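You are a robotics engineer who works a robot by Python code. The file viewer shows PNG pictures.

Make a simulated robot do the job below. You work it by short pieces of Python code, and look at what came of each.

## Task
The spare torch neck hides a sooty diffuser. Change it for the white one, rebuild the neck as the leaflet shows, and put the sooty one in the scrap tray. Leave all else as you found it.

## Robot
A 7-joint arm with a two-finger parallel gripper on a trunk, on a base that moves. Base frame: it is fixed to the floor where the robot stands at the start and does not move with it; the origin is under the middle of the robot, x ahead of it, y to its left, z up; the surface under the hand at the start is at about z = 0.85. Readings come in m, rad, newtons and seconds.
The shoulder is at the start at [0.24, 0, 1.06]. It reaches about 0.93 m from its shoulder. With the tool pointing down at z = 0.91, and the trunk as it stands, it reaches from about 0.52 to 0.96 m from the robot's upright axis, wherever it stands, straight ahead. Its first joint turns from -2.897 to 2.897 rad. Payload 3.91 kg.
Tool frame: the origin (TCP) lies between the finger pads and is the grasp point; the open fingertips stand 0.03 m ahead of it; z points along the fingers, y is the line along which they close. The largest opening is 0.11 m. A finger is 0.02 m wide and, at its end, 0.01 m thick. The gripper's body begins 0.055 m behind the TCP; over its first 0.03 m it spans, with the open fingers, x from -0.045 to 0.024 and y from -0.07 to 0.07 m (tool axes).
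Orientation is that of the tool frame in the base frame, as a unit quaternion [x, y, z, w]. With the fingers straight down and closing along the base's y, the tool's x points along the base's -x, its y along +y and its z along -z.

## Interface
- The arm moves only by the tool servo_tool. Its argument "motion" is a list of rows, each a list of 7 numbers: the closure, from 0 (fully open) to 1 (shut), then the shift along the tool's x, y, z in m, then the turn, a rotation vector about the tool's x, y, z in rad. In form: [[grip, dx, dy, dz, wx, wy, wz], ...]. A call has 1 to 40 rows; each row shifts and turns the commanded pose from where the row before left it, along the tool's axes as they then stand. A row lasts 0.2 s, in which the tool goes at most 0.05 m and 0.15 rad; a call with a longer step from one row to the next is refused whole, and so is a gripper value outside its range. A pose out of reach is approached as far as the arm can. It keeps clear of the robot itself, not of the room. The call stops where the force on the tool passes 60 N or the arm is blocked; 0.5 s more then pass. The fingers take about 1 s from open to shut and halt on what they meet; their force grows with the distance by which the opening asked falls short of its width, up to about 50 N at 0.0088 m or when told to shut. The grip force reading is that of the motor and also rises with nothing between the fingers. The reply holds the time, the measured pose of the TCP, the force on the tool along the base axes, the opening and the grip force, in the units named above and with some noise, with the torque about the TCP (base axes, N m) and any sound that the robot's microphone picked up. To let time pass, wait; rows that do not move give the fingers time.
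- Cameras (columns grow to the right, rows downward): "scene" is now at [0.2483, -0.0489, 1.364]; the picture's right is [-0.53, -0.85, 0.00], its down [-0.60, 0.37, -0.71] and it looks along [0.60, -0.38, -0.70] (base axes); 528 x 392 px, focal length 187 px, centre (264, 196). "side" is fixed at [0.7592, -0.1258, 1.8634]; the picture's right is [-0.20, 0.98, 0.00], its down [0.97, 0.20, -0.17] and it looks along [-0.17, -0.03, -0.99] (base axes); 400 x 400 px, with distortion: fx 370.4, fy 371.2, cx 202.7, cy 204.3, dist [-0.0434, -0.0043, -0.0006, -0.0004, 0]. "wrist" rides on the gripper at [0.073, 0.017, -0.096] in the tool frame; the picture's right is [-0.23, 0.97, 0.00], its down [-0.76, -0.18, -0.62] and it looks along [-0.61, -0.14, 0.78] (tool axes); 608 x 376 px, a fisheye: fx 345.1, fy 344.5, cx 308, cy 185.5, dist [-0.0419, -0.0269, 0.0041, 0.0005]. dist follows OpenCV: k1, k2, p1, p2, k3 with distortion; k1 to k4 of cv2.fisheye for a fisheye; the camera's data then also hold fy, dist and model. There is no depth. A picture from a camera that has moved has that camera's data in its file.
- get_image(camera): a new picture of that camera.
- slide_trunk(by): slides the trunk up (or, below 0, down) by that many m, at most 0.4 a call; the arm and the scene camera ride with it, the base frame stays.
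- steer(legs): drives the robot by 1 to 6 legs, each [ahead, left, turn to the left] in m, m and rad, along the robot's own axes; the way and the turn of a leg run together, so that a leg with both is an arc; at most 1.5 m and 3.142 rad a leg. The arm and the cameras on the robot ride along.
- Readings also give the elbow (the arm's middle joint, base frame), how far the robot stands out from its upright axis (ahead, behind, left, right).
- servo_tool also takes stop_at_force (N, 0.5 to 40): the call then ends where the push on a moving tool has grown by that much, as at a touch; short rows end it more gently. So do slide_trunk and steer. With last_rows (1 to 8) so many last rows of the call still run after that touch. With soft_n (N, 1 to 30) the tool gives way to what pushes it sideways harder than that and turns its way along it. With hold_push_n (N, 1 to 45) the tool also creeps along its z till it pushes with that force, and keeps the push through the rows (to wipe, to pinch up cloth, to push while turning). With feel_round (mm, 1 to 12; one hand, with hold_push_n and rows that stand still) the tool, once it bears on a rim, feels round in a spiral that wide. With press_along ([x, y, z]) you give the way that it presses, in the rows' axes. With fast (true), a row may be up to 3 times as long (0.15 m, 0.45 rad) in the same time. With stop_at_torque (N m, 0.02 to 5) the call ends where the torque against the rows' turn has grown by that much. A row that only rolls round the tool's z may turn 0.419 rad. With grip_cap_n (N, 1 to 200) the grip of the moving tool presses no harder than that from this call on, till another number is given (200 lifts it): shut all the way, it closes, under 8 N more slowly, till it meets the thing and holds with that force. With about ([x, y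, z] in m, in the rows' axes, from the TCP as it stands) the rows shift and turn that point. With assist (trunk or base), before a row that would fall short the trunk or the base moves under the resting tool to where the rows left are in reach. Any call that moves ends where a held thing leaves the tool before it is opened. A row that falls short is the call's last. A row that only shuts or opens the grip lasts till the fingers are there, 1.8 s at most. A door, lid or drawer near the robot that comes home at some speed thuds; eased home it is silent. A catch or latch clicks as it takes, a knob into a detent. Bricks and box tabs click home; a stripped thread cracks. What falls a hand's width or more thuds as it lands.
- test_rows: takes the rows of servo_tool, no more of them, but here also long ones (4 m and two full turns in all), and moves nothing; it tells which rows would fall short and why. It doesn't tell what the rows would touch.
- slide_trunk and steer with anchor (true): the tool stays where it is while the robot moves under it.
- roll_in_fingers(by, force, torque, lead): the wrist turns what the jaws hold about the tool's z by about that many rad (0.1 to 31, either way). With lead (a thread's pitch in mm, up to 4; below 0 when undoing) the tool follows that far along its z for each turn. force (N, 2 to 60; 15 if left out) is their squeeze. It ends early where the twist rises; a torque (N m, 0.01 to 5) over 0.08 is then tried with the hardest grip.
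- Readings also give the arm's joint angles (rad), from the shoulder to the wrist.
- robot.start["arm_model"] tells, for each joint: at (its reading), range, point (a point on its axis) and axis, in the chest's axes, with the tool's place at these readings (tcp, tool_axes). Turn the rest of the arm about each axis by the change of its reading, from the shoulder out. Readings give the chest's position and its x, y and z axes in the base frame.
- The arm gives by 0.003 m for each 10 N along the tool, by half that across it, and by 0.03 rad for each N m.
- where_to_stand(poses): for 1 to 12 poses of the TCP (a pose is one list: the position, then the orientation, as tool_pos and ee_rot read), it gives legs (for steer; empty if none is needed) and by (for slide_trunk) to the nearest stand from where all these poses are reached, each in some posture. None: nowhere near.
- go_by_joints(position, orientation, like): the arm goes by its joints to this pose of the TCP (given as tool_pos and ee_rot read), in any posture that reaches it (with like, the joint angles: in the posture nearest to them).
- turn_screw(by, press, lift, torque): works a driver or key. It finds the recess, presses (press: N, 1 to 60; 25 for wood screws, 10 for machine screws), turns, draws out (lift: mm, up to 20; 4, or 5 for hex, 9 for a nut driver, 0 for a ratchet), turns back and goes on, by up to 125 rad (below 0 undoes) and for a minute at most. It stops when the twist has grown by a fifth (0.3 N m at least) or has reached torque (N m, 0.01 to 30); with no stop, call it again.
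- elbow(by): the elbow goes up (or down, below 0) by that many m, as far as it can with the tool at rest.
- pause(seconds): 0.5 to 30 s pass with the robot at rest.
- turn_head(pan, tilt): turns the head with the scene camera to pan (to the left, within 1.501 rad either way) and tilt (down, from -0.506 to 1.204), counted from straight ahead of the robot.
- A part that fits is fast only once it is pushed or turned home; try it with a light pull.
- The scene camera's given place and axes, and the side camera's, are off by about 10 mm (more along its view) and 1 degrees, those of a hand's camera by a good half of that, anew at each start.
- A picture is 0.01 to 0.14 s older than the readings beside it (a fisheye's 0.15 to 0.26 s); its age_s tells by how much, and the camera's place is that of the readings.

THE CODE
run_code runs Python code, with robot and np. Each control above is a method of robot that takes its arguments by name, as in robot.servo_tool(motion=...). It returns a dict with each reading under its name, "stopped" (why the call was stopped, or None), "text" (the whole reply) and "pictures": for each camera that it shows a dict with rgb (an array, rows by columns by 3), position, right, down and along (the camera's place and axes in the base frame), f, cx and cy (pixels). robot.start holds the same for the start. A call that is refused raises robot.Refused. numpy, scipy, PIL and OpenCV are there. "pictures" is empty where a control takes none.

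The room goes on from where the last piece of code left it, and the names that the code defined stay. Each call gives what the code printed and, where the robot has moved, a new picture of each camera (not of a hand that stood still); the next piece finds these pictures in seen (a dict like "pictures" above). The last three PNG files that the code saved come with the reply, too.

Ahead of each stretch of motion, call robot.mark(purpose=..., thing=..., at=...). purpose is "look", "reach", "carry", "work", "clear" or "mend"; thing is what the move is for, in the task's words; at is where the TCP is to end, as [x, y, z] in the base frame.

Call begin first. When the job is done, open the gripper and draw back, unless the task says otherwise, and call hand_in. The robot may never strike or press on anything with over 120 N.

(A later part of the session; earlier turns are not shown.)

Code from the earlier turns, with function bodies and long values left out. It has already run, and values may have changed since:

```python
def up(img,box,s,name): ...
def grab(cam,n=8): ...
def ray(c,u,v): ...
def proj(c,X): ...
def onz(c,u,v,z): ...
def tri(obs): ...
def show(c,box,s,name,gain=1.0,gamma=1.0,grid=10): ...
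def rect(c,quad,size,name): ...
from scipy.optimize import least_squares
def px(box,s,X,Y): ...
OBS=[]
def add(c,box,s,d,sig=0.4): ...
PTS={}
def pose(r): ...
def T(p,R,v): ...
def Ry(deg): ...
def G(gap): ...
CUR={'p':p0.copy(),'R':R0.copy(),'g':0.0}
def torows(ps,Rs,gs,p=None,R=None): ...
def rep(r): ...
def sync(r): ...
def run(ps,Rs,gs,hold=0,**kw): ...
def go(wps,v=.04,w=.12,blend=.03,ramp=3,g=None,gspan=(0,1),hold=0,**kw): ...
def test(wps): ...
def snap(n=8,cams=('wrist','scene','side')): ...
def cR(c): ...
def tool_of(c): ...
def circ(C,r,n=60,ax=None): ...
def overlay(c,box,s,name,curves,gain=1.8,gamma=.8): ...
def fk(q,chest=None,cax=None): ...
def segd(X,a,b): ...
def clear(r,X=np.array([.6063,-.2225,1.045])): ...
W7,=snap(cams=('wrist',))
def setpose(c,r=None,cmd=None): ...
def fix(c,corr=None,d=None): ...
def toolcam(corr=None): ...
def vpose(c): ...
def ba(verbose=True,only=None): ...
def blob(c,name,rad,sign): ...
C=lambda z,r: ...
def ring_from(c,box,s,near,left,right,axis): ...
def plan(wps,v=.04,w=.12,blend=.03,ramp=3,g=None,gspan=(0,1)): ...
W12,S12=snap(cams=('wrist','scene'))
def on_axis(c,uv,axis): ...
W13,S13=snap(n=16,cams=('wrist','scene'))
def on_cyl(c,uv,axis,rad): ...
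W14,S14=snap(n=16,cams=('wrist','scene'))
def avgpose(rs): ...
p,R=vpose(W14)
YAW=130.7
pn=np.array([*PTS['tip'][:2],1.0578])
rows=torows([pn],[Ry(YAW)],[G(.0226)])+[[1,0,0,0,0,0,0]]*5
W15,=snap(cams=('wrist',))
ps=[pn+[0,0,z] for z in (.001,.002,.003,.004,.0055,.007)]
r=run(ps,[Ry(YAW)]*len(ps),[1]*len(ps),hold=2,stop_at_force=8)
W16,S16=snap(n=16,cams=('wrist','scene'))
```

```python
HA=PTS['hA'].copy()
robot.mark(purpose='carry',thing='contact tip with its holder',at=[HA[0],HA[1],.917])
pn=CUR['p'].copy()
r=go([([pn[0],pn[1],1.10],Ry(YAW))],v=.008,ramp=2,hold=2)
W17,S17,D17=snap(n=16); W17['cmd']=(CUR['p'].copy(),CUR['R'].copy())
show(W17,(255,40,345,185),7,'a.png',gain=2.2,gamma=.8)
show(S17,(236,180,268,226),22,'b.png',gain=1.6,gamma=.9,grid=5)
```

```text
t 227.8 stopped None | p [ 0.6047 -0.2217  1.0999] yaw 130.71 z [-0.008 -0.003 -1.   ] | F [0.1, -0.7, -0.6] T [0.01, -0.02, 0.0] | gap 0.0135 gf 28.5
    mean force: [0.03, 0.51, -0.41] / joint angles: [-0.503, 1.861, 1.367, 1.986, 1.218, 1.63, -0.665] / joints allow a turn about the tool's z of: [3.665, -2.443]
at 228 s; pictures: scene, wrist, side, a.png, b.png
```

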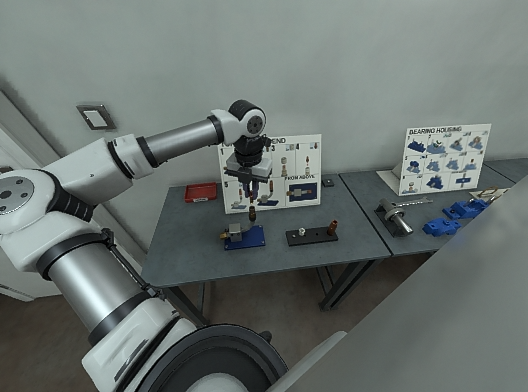

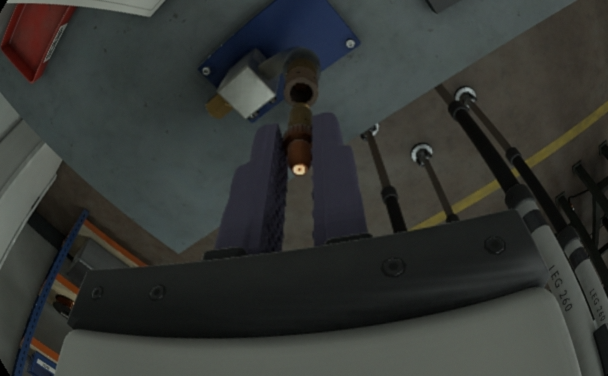

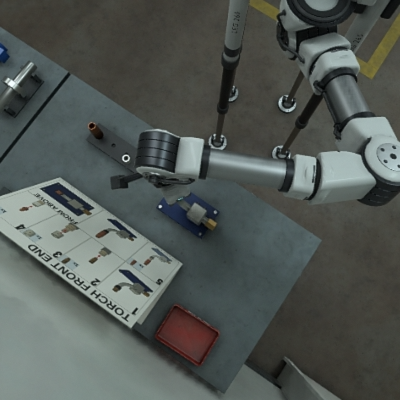

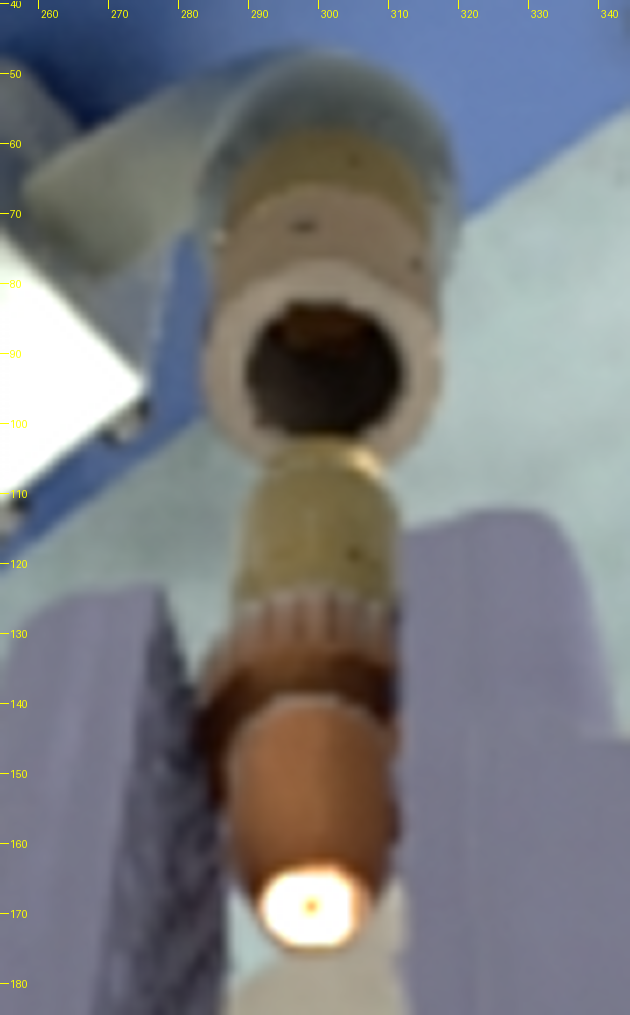

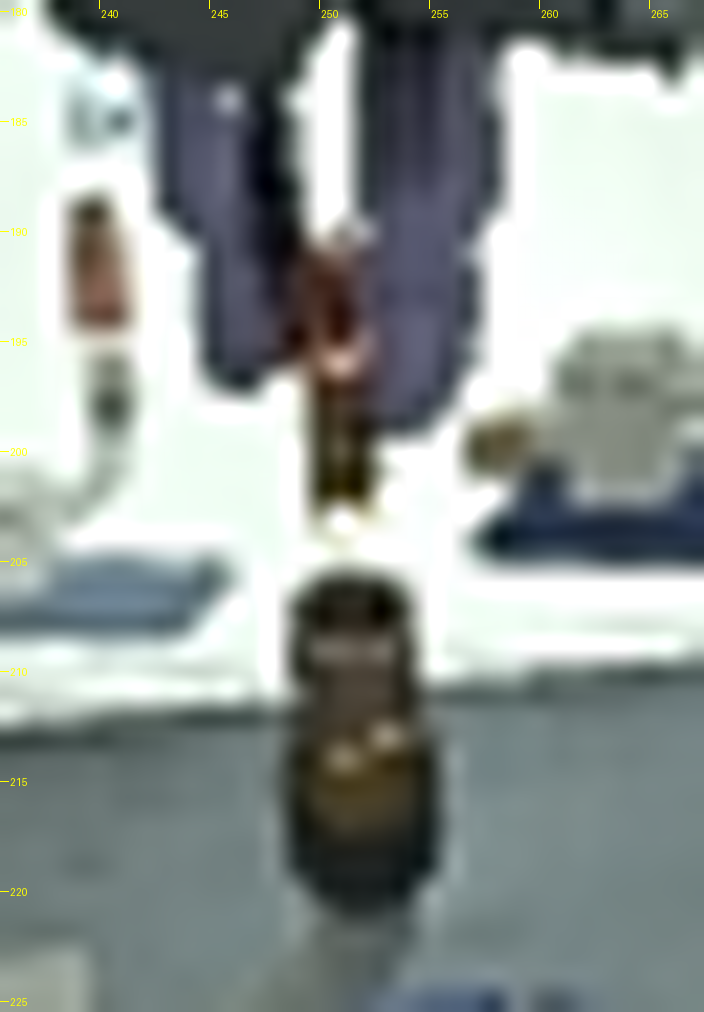

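```python
def ring_tool(uv_near,width=None,rad=None,xy=(0,0)):
    tc=toolcam()
    def f(x):
        uv=proj(tc,circ([xy[0],xy[1],x[0]],x[1],200)); return [uv[:,1].min()-uv_near,((uv[:,0].max()-uv[:,0].min())-width) if rad is None else (x[1]-rad)*1e4]
    return np.round(least_squares(f,[.04,.006]).x,4)
print('tip top',on_axis(W17,(298.9,169),PTS['tip']))
o,d=ray(toolcam(),298.9,169); print('tip top in tool at x=0',o+d*(0-o[0])/d[0])
print('collar bottom',ring_tool(123.8,rad=.0076),'shoulder',ring_tool(105.8,rad=.006),'stub end',ring_tool(101.8,rad=.004))
r=go([([.57,-.285,1.10],Ry(112)),([HA[0],HA[1],.99],Ry(66.5)),([HA[0],HA[1],.932],Ry(66.5))],v=.035,w=.13,blend=.03,hold=2)
W18,S18,D18=snap(n=12); W18['cmd']=(CUR['p'].copy(),CUR['R'].copy()); clear(r,np.array([.6057,-.222,1.02]))
overlay(W18,(255,60,345,185),8,'a.png',[circ(HA,.0047,30)],gain=2.5)
show(W18,(180,0,440,260),4,'b.png',gain=2.2,gamma=.8)
```

```text
tip top (np.float64(1.0937675490385301), array([-0.00039294, -0.00019094]))
tip top in tool at x=0 [0.         0.00024883 0.00603542]
collar bottom [0.0288 0.0076] shoulder [0.0505 0.006 ] stub end [0.0597 0.004 ]
t 230.9 stopped None | p [ 0.4834 -0.4289  0.9325] yaw 66.59 z [-0.0028 -0.0066 -1.    ] | F [-1.0, -1.1, -0.5] T [0.03, 0.01, 0.02] | gap 0.0135 gf 28.5
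    mean force: [0.24, -0.65, -0.71] / joint angles: [0.14, 1.625, 1.667, 1.836, 1.545, 1.457, 0.005] / joints allow a turn about the tool's z of: [2.967, -2.967]
elbow [0.5915, -0.0865, 1.1792] pts [[0.346, -0.015, 1.165], [0.59, -0.085, 1.175], [0.578, -0.204, 1.164], [0.483, -0.428, 1.138], [0.483, -0.429, 1.068]]
dist to neck top [np.float64(0.363), np.float64(0.208), np.float64(0.148), np.float64(0.146), np.float64(0.245)]
at 231 s; pictures: scene, wrist, side, a.png, b.png
```

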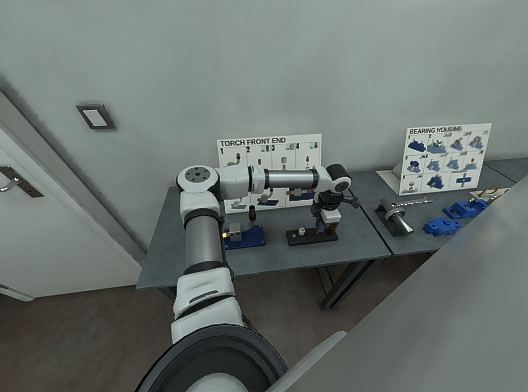

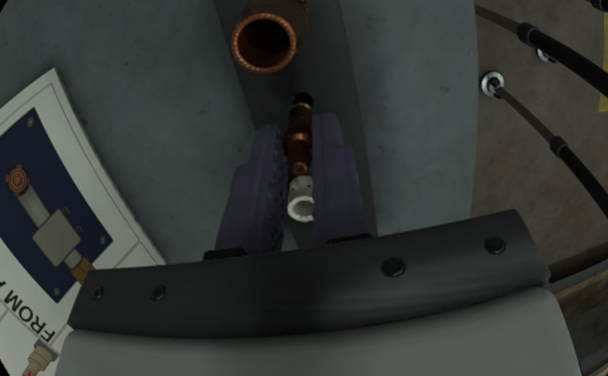

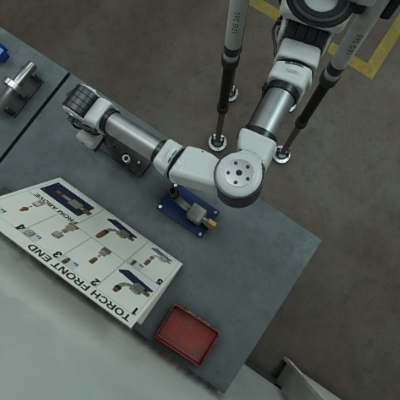

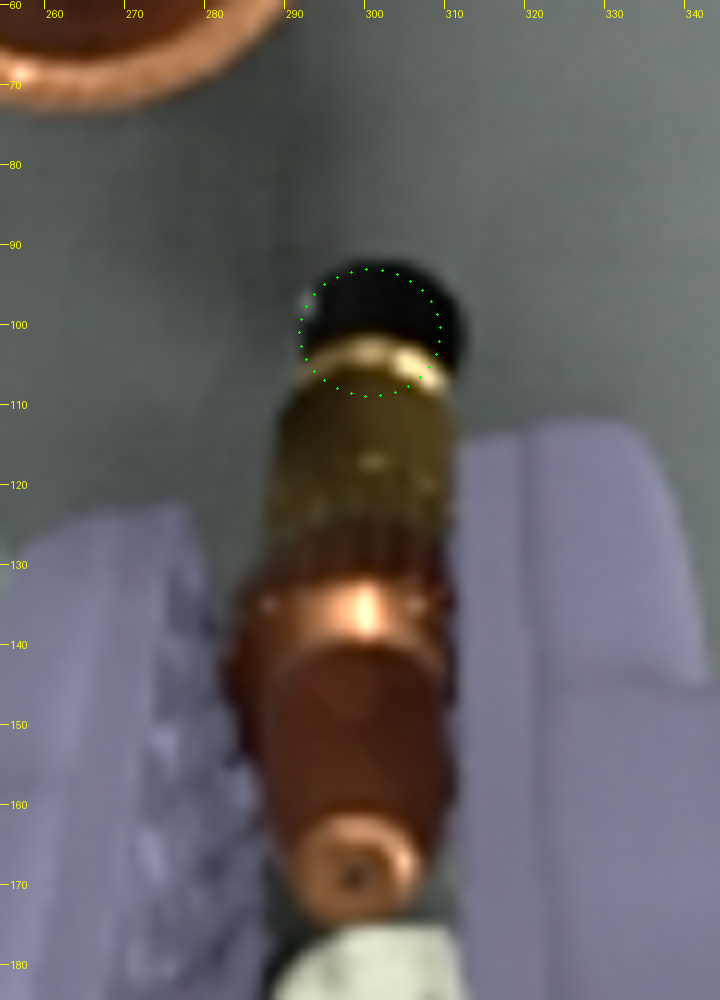

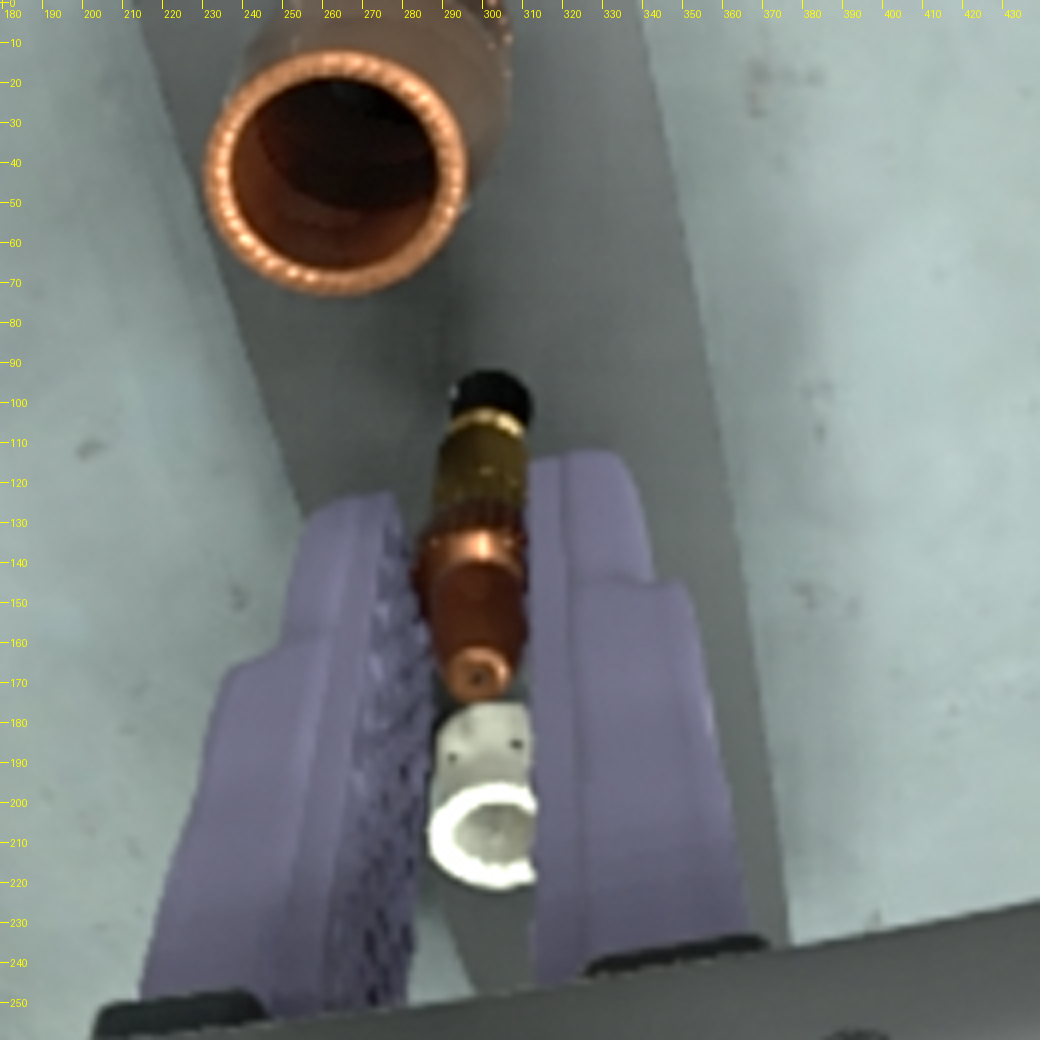

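```python
def edge_pts(c,ctr,r0,r1,angs,sign,ch=None,sq=1.0):
    g=(c['avg'].mean(2) if ch is None else c['avg']@np.array(ch,float)).astype(np.float32)
    from scipy.ndimage import map_coordinates,gaussian_filter1d
    out=[]
    for a in np.radians(angs):
        rr=np.arange(r0,r1,.1); u=ctr[0]+rr*np.cos(a); v=ctr[1]+rr*np.sin(a)*sq
        s=gaussian_filter1d(map_coordinates(g,[v,u],order=3),4); dd=np.gradient(s)*sign; i=np.argmax(dd); out.append((u[i],v[i]))
    return np.array(out)
def fit_ring_tool(pts,z,rad=None):
    tc=toolcam(); X=np.array([onz(tc,u,v,z) for u,v in pts])[:,:2]
    f=lambda x:np.linalg.norm(X-x[:2],axis=1)-(x[2] if rad is None else rad)
    s=least_squares(lambda x:f(x)*1e3,[*X.mean(0),.005],loss='soft_l1',f_scale=.15); return np.round(s.x*1e3,2),np.round(np.std(f(s.x))*1e3,2)
e=edge_pts(W18,(302,100.5),6,14,np.r_[np.arange(-140,25,10),175,180],1)
for z in (.0675,.0685,.0695): print(z,fit_ring_tool(e,z))
for nm,c in (('hB',W7),('hA',W7)):
    ctr=proj(fix(c),PTS[nm])[0]; e2=edge_pts(c,ctr,4,14,np.arange(0,360,15),1)
    X=np.array([onz(fix(c),u,v,PTS[nm][2]) for u,v in e2]); print(nm,'radius',np.median(np.linalg.norm(X-PTS[nm],axis=1)))
cv=[circ([0,0,z],q,40) for z,q in ((.0288,.0076),(.0505,.006),(.0597,.004),(.056,.005))]
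def overlay_tool(c,box,s,name,curves,gain=2.2):
    from PIL import ImageDraw
    im=show(c,box,s,name,gain,.8); d=ImageDraw.Draw(im)
    for X in curves:
        for q in (proj(toolcam(),X)+.5-box[:2])*s: d.ellipse([q[0]-1,q[1]-1,q[0]+1,q[1]+1],fill=(0,255,0))
    im.save(name)
overlay_tool(W18,(278,85,322,135),20,'a.png',cv,gain=3)
show(W18,(278,85,322,135),20,'b.png',gain=3,gamma=.8,grid=5)
show(S18,(310,215,345,250),24,'c.png',gain=2,gamma=.8,grid=5)
```

```text
0.0675 (array([0.6 , 0.82, 5.49]), np.float64(0.12))
0.0685 (array([0.16, 0.7 , 5.52]), np.float64(0.12))
0.0695 (array([-0.27,  0.58,  5.55]), np.float64(0.12))
hB radius 0.00439257840287898
hA radius 0.005467572852943548
at 231 s; pictures: a.png, b.png, c.png
```

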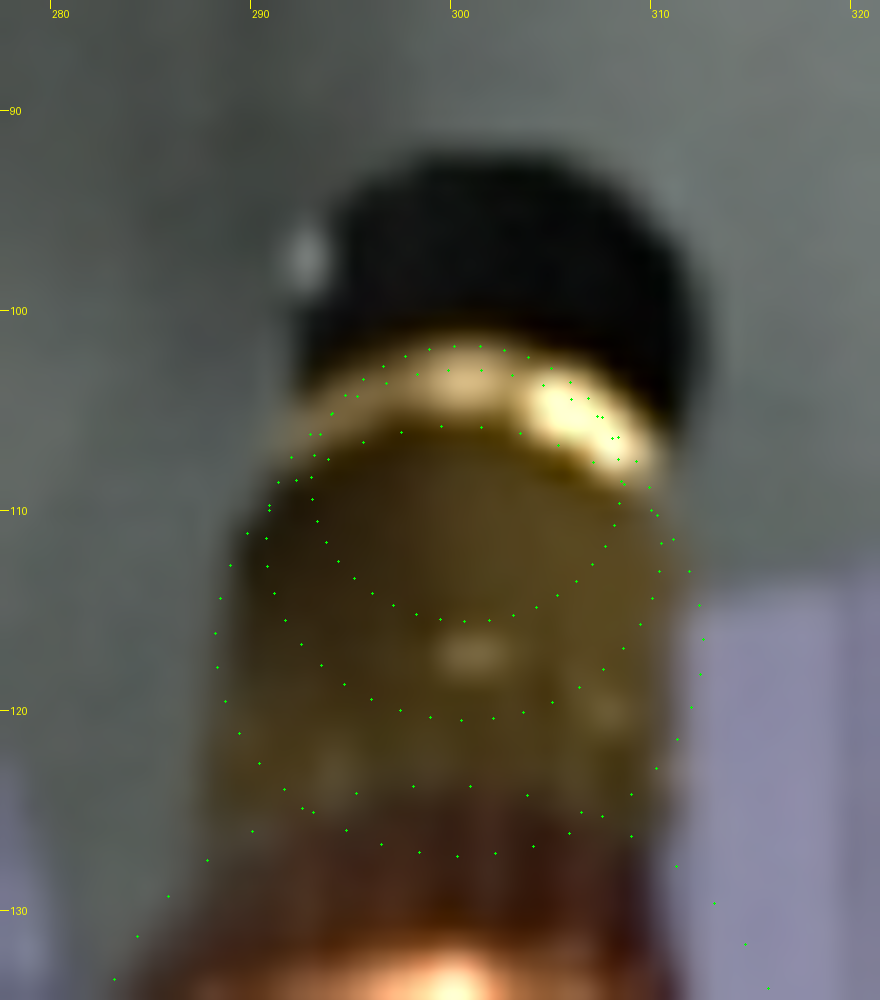

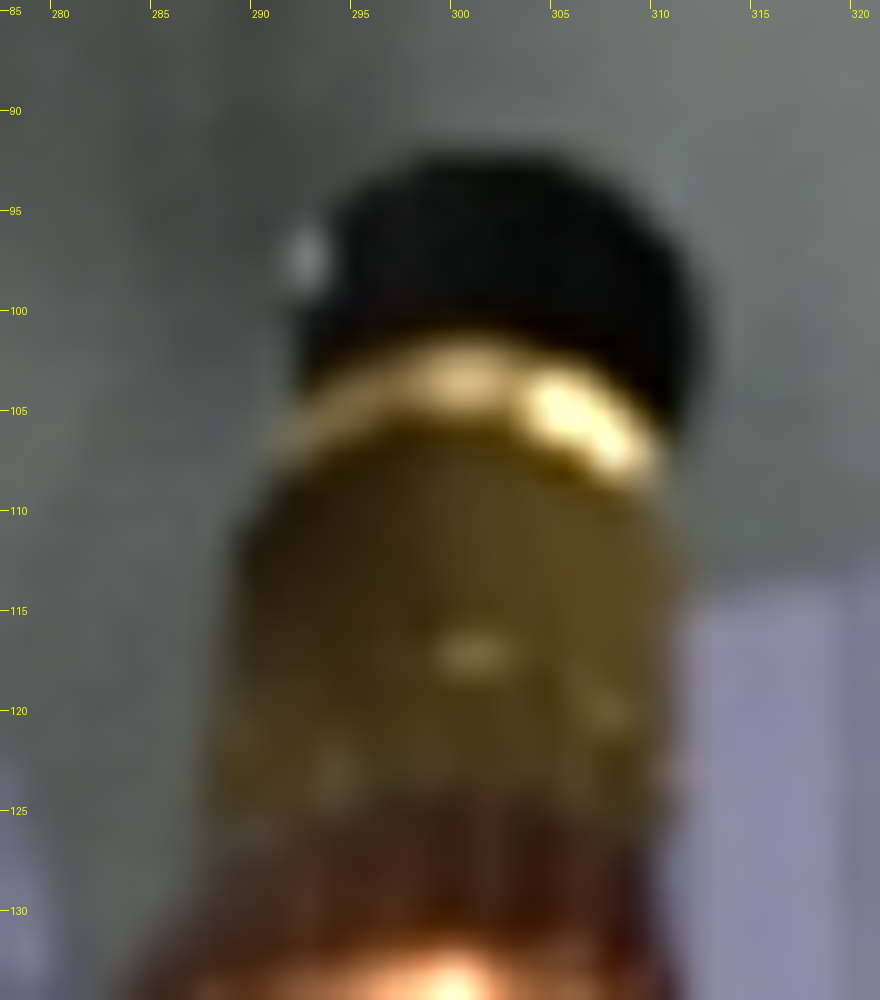

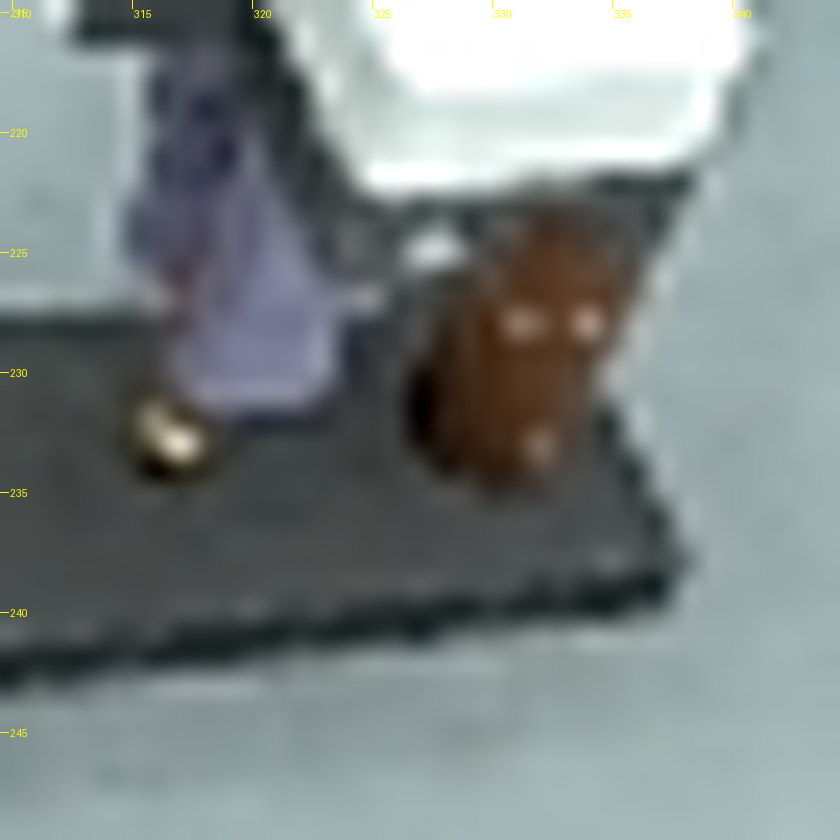

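```python
pn=CUR['p']+CUR['R']@np.array([.0002,.0008,0]); PA=pn[:2].copy(); print(PA)
ps=[np.array([*PA,z]) for z in (.928,.924,.9215,.9195,.9175,.916,.9145,.913,.9115,.910,.9085)]
r=run(ps,[Ry(66.5)]*len(ps),[1]*len(ps),stop_at_force=3)
W19,=snap(n=12,cams=('wrist',))
show(W19,(255,70,345,185),8,'a.png',gain=2.6,gamma=.8)
```

```text
[ 0.48177014 -0.42985201]
t 233.0 stopped stopped in row 8: the force on the tool changed by as much as was asked; the commanded pose now lies on the row's line, as far along as the tool got | p [ 0.4822 -0.4303  0.9172] yaw 66.74 z [-0.0028 -0.0066 -1.    ] | F [0.3, 0.5, -0.7] T [0.01, -0.01, -0.04] | gap 0.0135 gf 28.6
    joint angles: [0.145, 1.606, 1.691, 1.834, 1.567, 1.438, 0.002] / joints allow a turn about the tool's z of: [2.967, -2.967] / stopped in row 8: the force on the tool changed by as much as was asked; the commanded pose now lies on the row's line, as far along as the tool got
at 233 s; pictures: scene, wrist, side, a.png
```

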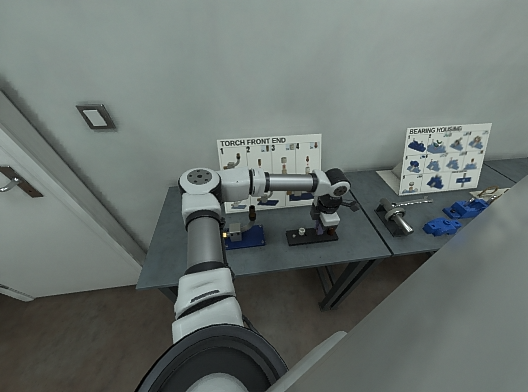

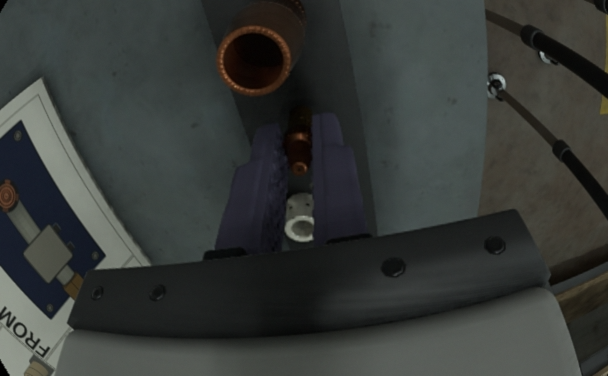

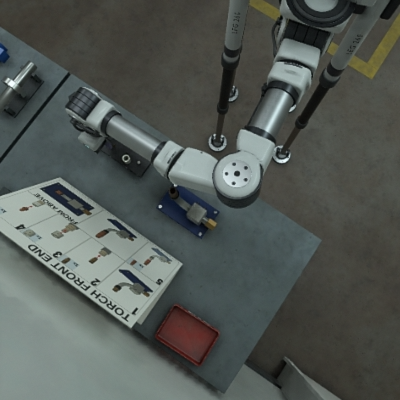

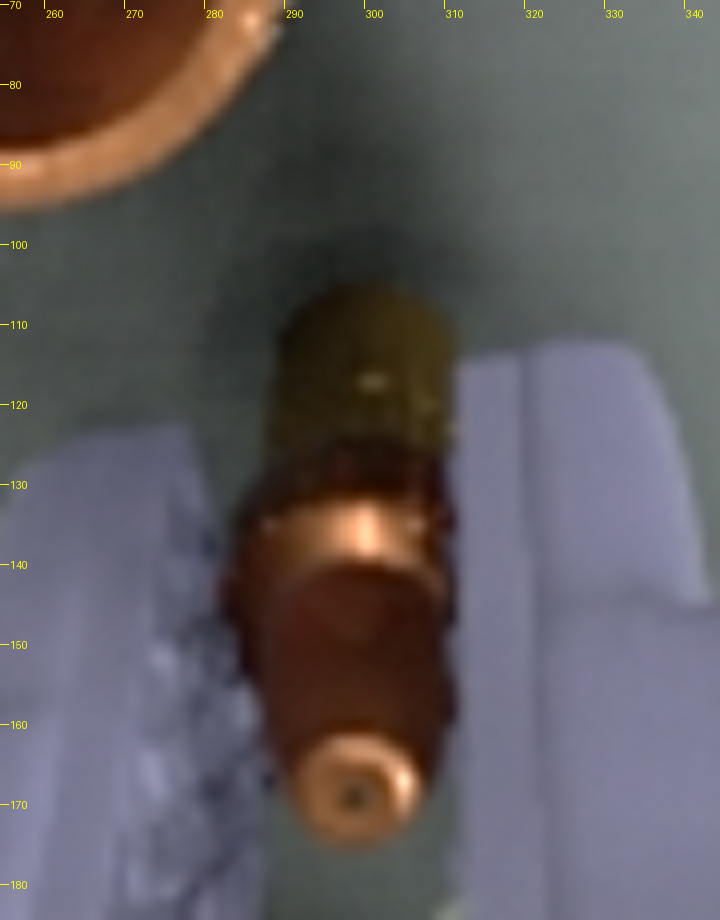

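```python
ZA=.917; CUR['p']=np.array([*PA,ZA]); CUR['R']=Ry(66.5)
robot.mark(purpose='clear',thing='contact tip with its holder',at=[*PA,.96])
r=robot.servo_tool(motion=[[G(.032),0,0,0,0,0,0]]); CUR['g']=G(.032); rep(r)
W20,=snap(n=8,cams=('wrist',)); W20['cmd']=(CUR['p'].copy(),CUR['R'].copy())
show(W20,(255,70,345,185),8,'a.png',gain=2.6,gamma=.8)
NA=PTS['tip'][:2].copy()
robot.mark(purpose='reach',thing='sooty diffuser',at=[*NA,1.032])
r=go([([*PA,.985],Ry(66.5)),([.575,-.275,1.09],Ry(66.5)),([*NA,1.085],Ry(66.5)),([*NA,1.06],Ry(66.5))],v=.035,blend=.025,hold=2)
W21,S21=snap(n=12,cams=('wrist','scene')); W21['cmd']=(CUR['p'].copy(),CUR['R'].copy())
overlay(W21,(255,50,345,165),8,'b.png',[C(1.0185,.0097),C(1.0185,.0063),C(.998,.0097)],gain=2.2)
show(S21,(290,210,345,250),18,'c.png',gain=2,gamma=.8,grid=5)
```

```text
t 233.8 stopped None | p [ 0.4822 -0.4302  0.9171] yaw 66.74 z [-0.0028 -0.0066 -1.    ] | F [0.2, 0.1, -0.4] T [-0.04, -0.01, 0.01] | gap 0.0313 gf 0.0
    mean force: [0.17, 0.29, 0.33] / joint angles: [0.145, 1.606, 1.691, 1.834, 1.567, 1.438, 0.002] / joints allow a turn about the tool's z of: [2.967, -2.967]
t 236.9 stopped None | p [ 0.6062 -0.2215  1.0601] yaw 66.59 z [-0.0006 -0.0028 -1.    ] | F [-0.6, 0.3, 0.4] T [0.0, 0.01, -0.03] | gap 0.0313 gf 0.0
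    mean force: [0.34, -0.09, -0.32] / joint angles: [-0.487, 1.728, 1.381, 2.028, 1.346, 1.667, 0.414] / joints allow a turn about the tool's z of: [2.618, -3.491]
at 237 s; pictures: scene, wrist, side, a.png, b.png, c.png
```

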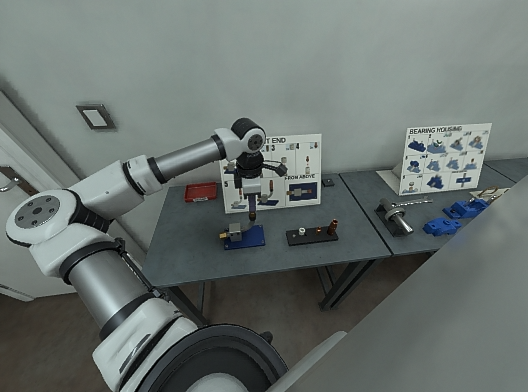

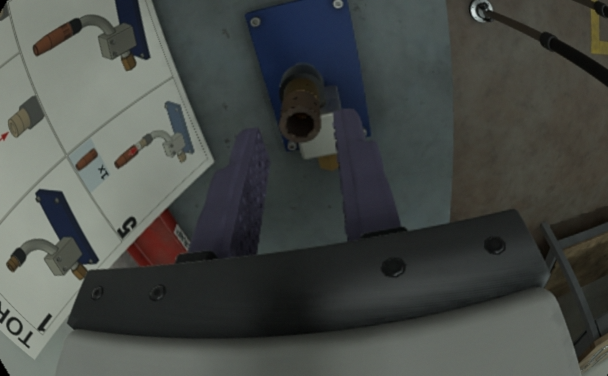

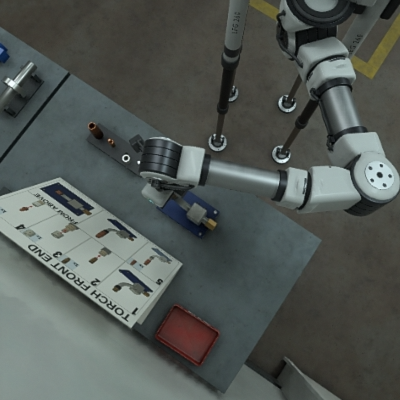

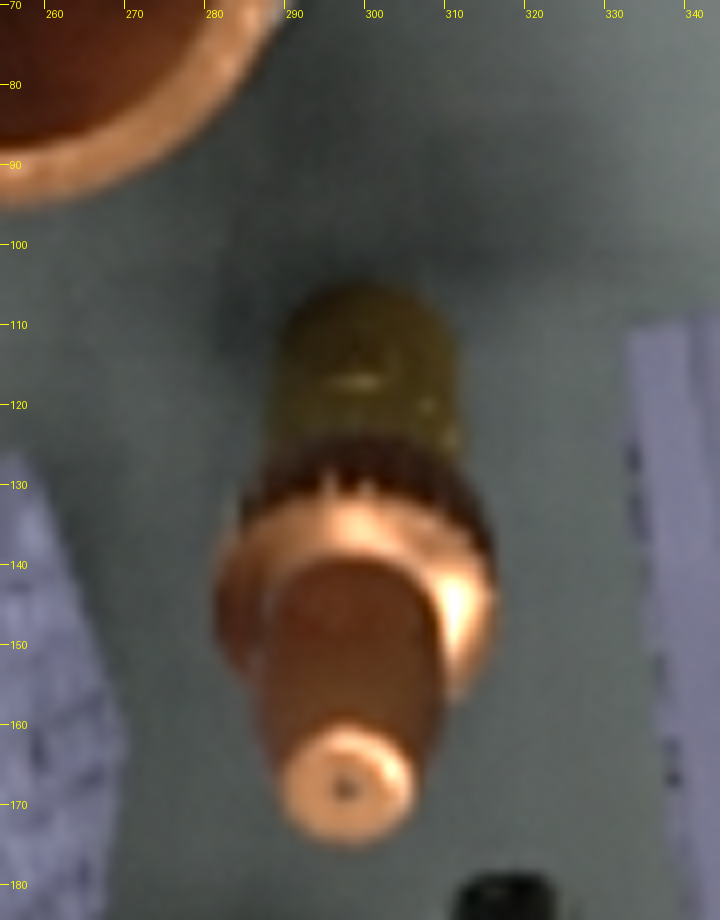

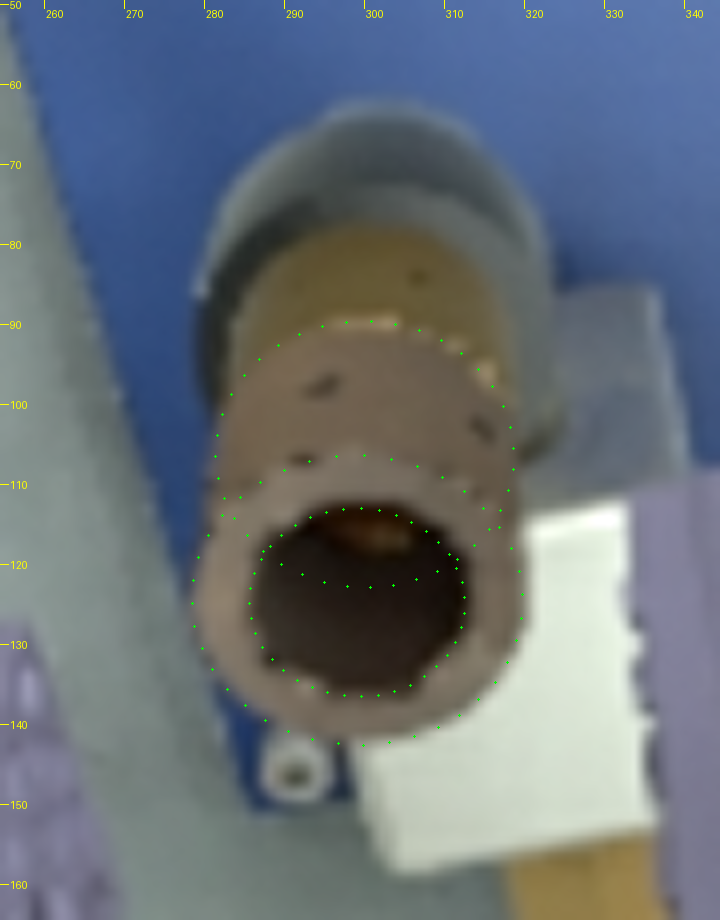

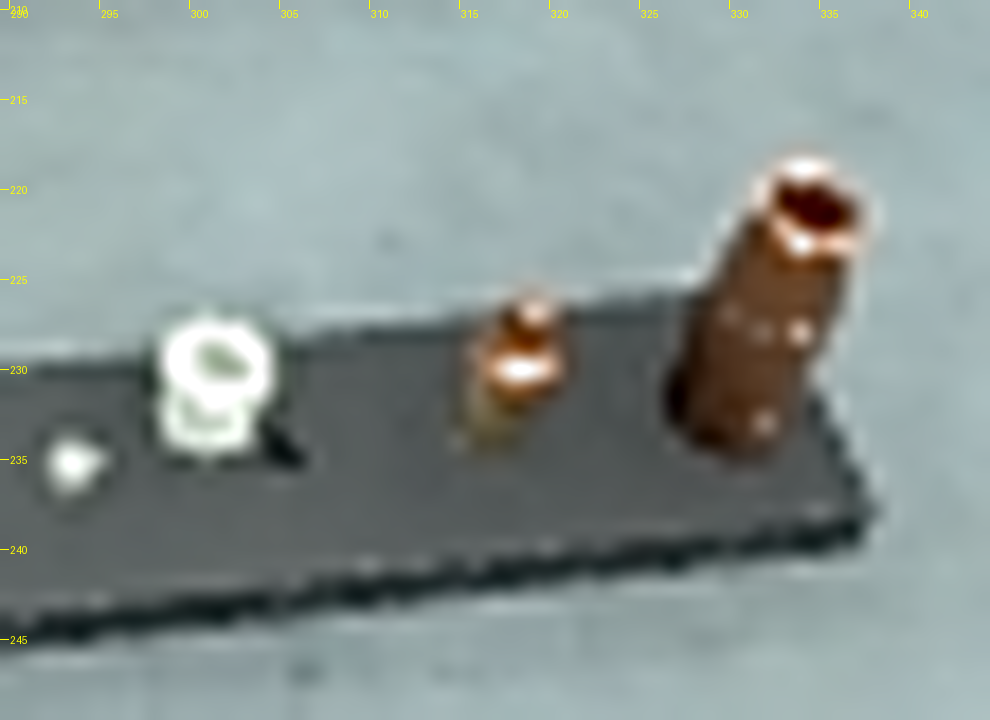

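```python
e=edge_pts(W21,(299.4,124.3),8,17,np.arange(0,360,10),1,sq=.9)
z=vpose(W21)[0][2]; print(vpose(W21)[0])
for zz in (.0405,.0415,.0425): print(zz,fit_ring_tool(e,zz))
f,_=fit_ring_tool(e,.0415)
pn=CUR['p']+CUR['R']@np.array([f[0]*1e-3,f[1]*1e-3,0]); NC=pn[:2].copy(); print('neck in command frame',NC)
r=go([([*NC,1.052],Ry(66.5)),([*NC,1.032],Ry(66.5))],v=.012,ramp=2)
r=robot.servo_tool(motion=[[1,0,0,0,0,0,0]]*4,grip_cap_n=10); CUR['g']=1.; rep(r)
W22,=snap(n=12,cams=('wrist',)); W22['cmd']=(CUR['p'].copy(),CUR['R'].copy())
show(W22,(255,80,345,190),8,'a.png',gain=2.4,gamma=.8)
```

```text
[ 0.60549705 -0.22134996  1.0596519 ]
0.0405 (array([1.11, 0.07, 6.46]), np.float64(0.3))
0.0415 (array([ 0.59, -0.08,  6.51]), np.float64(0.3))
0.0425 (array([ 0.07, -0.23,  6.55]), np.float64(0.3))
neck in command frame [ 0.60544656 -0.2226462 ]
t 238.1 stopped None | p [ 0.607  -0.2223  1.0311] yaw 66.59 z [-0.0006 -0.0028 -1.    ] | F [0.5, 0.5, 0.9] T [-0.04, 0.02, 0.0] | gap 0.0313 gf 0.0
    joint angles: [-0.489, 1.695, 1.435, 2.046, 1.4, 1.63, 0.408] / joints allow a turn about the tool's z of: [2.618, -3.491]
t 240.3 stopped None | p [ 0.6071 -0.2223  1.0312] yaw 66.59 z [-0.0006 -0.0028 -1.    ] | F [0.4, 0.0, 0.8] T [-0.02, -0.01, 0.01] | gap 0.019 gf 13.0
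    mean force: [-0.07, -0.05, 0.09] / joint angles: [-0.489, 1.695, 1.435, 2.046, 1.4, 1.63, 0.408] / joints allow a turn about the tool's z of: [2.618, -3.491]
at 240 s; pictures: scene, wrist, side, a.png
```

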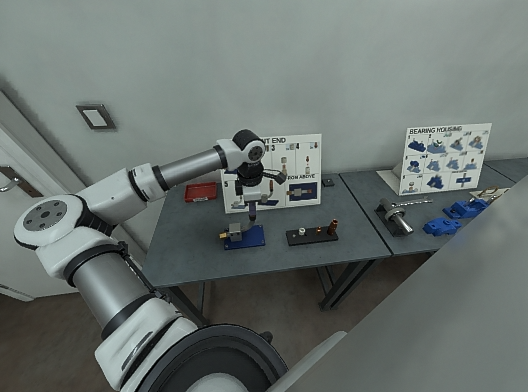

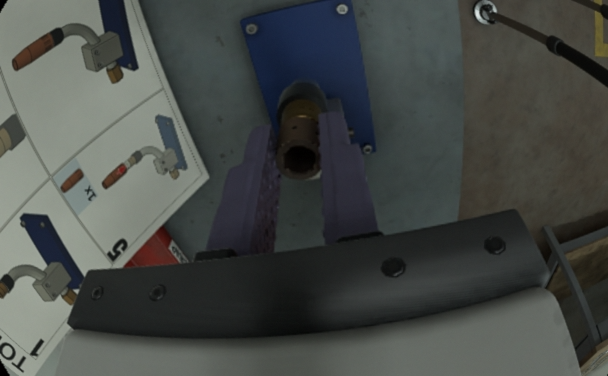

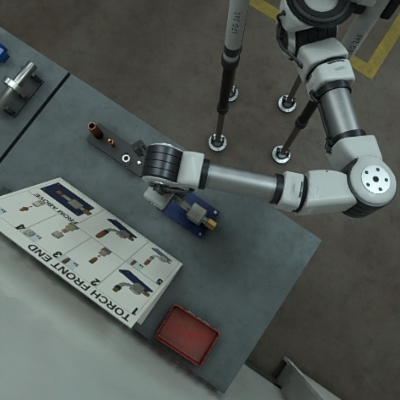

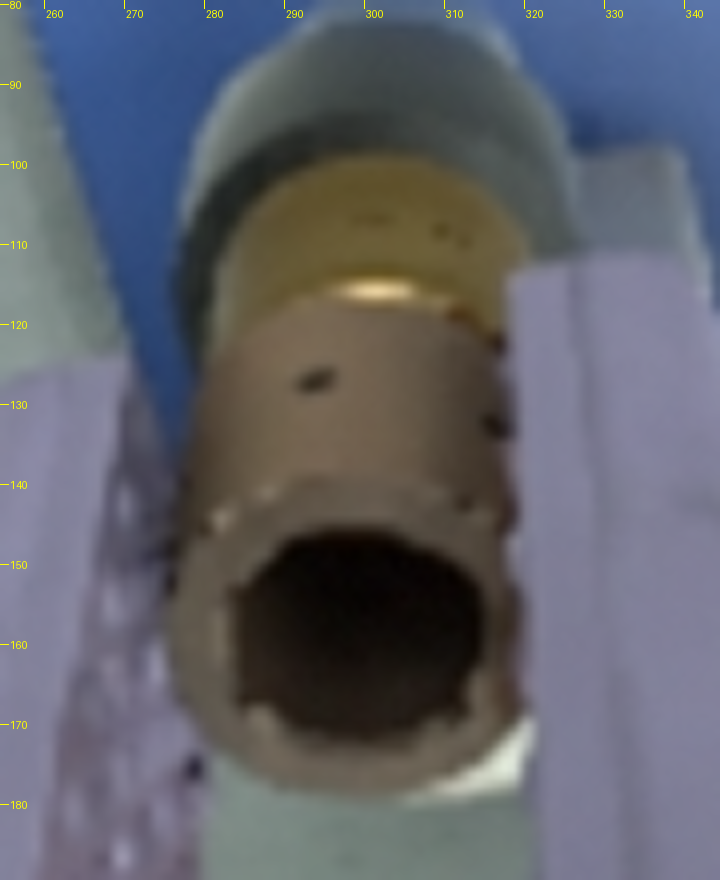

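```python
PG=PTS['peg'][:2]+(PA-HA[:2])*.5
robot.mark(purpose='carry',thing='sooty diffuser',at=[*PG,.897])
r=go([([*NC,1.075],Ry(66.5)),([.545,-.31,1.06],Ry(66.5)),([*PG,.96],Ry(66.5)),([*PG,.915],Ry(66.5))],v=.03,blend=.02,hold=2)
W23,S23=snap(n=12,cams=('wrist','scene')); W23['cmd']=(CUR['p'].copy(),CUR['R'].copy()); clear(r,np.array([.6057,-.222,1.0]))
overlay(W23,(245,20,355,190),6,'a.png',[circ(PTS['peg'],.0045,30)],gain=2.4)
show(S23,(236,195,268,226),22,'b.png',gain=1.6,gamma=.9,grid=5)
```

```text
t 243.4 stopped None | p [ 0.5182 -0.3486  0.9163] yaw 66.59 z [-0.0006 -0.0028 -1.    ] | F [-0.5, -0.3, 0.7] T [0.01, 0.0, 0.02] | gap 0.019 gf 13.4
    mean force: [-0.19, 0.09, -0.66] / joint angles: [-0.101, 1.6, 1.693, 2.007, 1.597, 1.445, 0.073] / joints allow a turn about the tool's z of: [2.793, -3.142]
elbow [0.6014, -0.0001, 1.1661] pts [[0.346, 0.011, 1.163], [0.601, 0.002, 1.166], [0.596, -0.118, 1.151], [0.517, -0.347, 1.121], [0.517, -0.347, 1.051]]
dist to neck top [np.float64(0.385), np.float64(0.279), np.float64(0.184), np.float64(0.144), np.float64(0.162)]
at 243 s; pictures: scene, wrist, side, a.png, b.png
```

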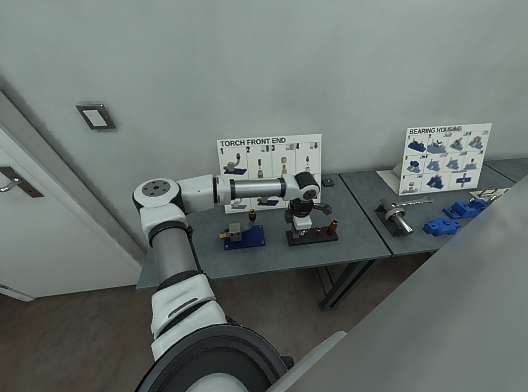

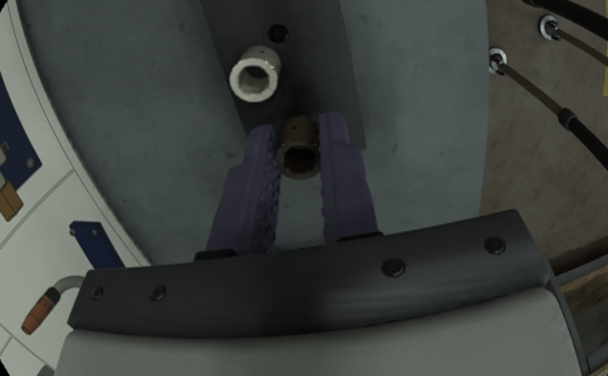

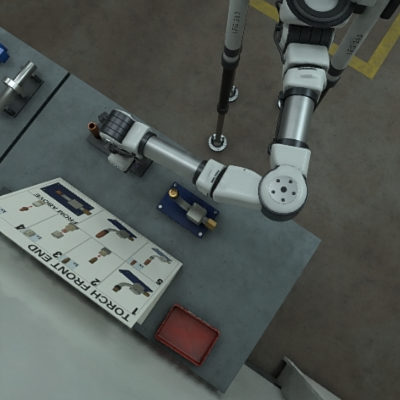

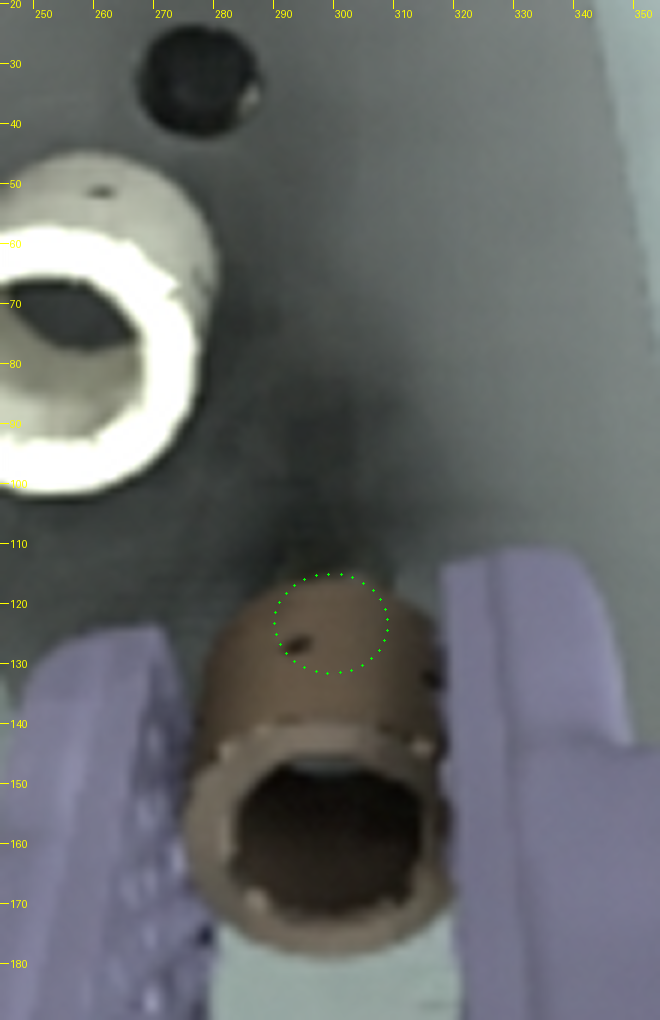

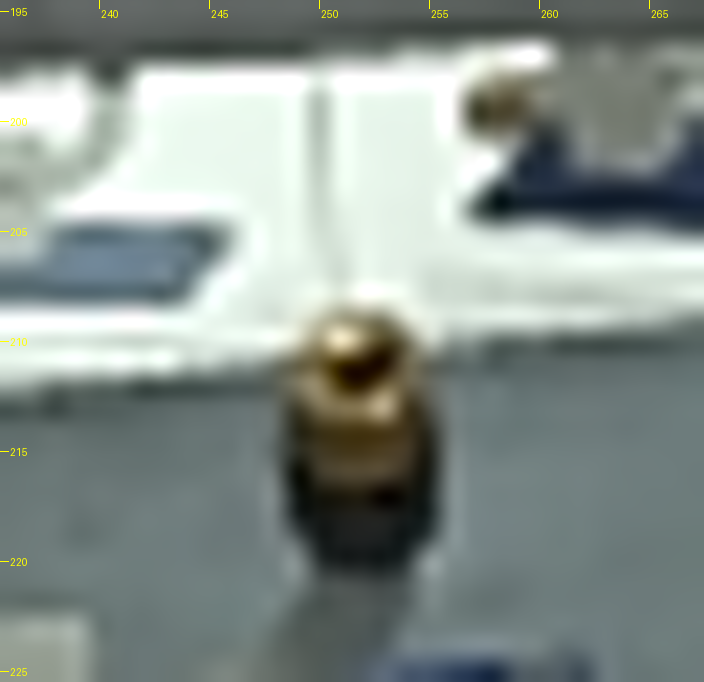

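```python
uv=blob(W23,'hB',14,-1); print(uv,proj(fix(W23),PTS['hB'])[0]); OBS.append((W23,'hB',uv,.5))
OBS.append((W23,'wd',np.array([253.3,79.7]),.6))
ba(verbose=False); p,R=vpose(W23); d=R.T@(PTS['peg']-p); print(p,'peg in tool',d,PTS['wd'])
pn=CUR['p']+CUR['R']@np.array([d[0],d[1],0]); PG=pn[:2].copy()
ps=[np.array([*PG,z]) for z in (.911,.907,.904,.9015,.8995,.898,.8965,.895,.8935,.892,.8905)]
r=run(ps,[Ry(66.5)]*len(ps),[1]*len(ps),stop_at_force=2.5)
W24,=snap(n=8,cams=('wrist',))
show(W24,(215,20,355,190),6,'a.png',gain=2.4,gamma=.8)
```

```text
[277.33469609  33.05654606] [276.49317248  31.7104355 ]
[ 0.51800349 -0.3479055   0.91490578] peg in tool [-0.0007061   0.0000458   0.04344498] [ 0.51667824 -0.38150638  0.88438787]
t 245.7 stopped stopped in row 9: the force on the tool changed by as much as was asked; the commanded pose now lies on the row's line, as far along as the tool got | p [ 0.519  -0.347   0.8984] yaw 66.59 z [-0.0006 -0.0028 -1.    ] | F [0.6, 1.3, -0.3] T [0.01, 0.0, 0.01] | gap 0.019 gf 13.6
    joint angles: [-0.099, 1.58, 1.728, 1.998, 1.63, 1.422, 0.075] / joints allow a turn about the tool's z of: [2.793, -3.142] / stopped in row 9: the force on the tool changed by as much as was asked; the commanded pose now lies on the row's line, as far along as the tool got
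at 246 s; pictures: scene, wrist, side, a.png
```

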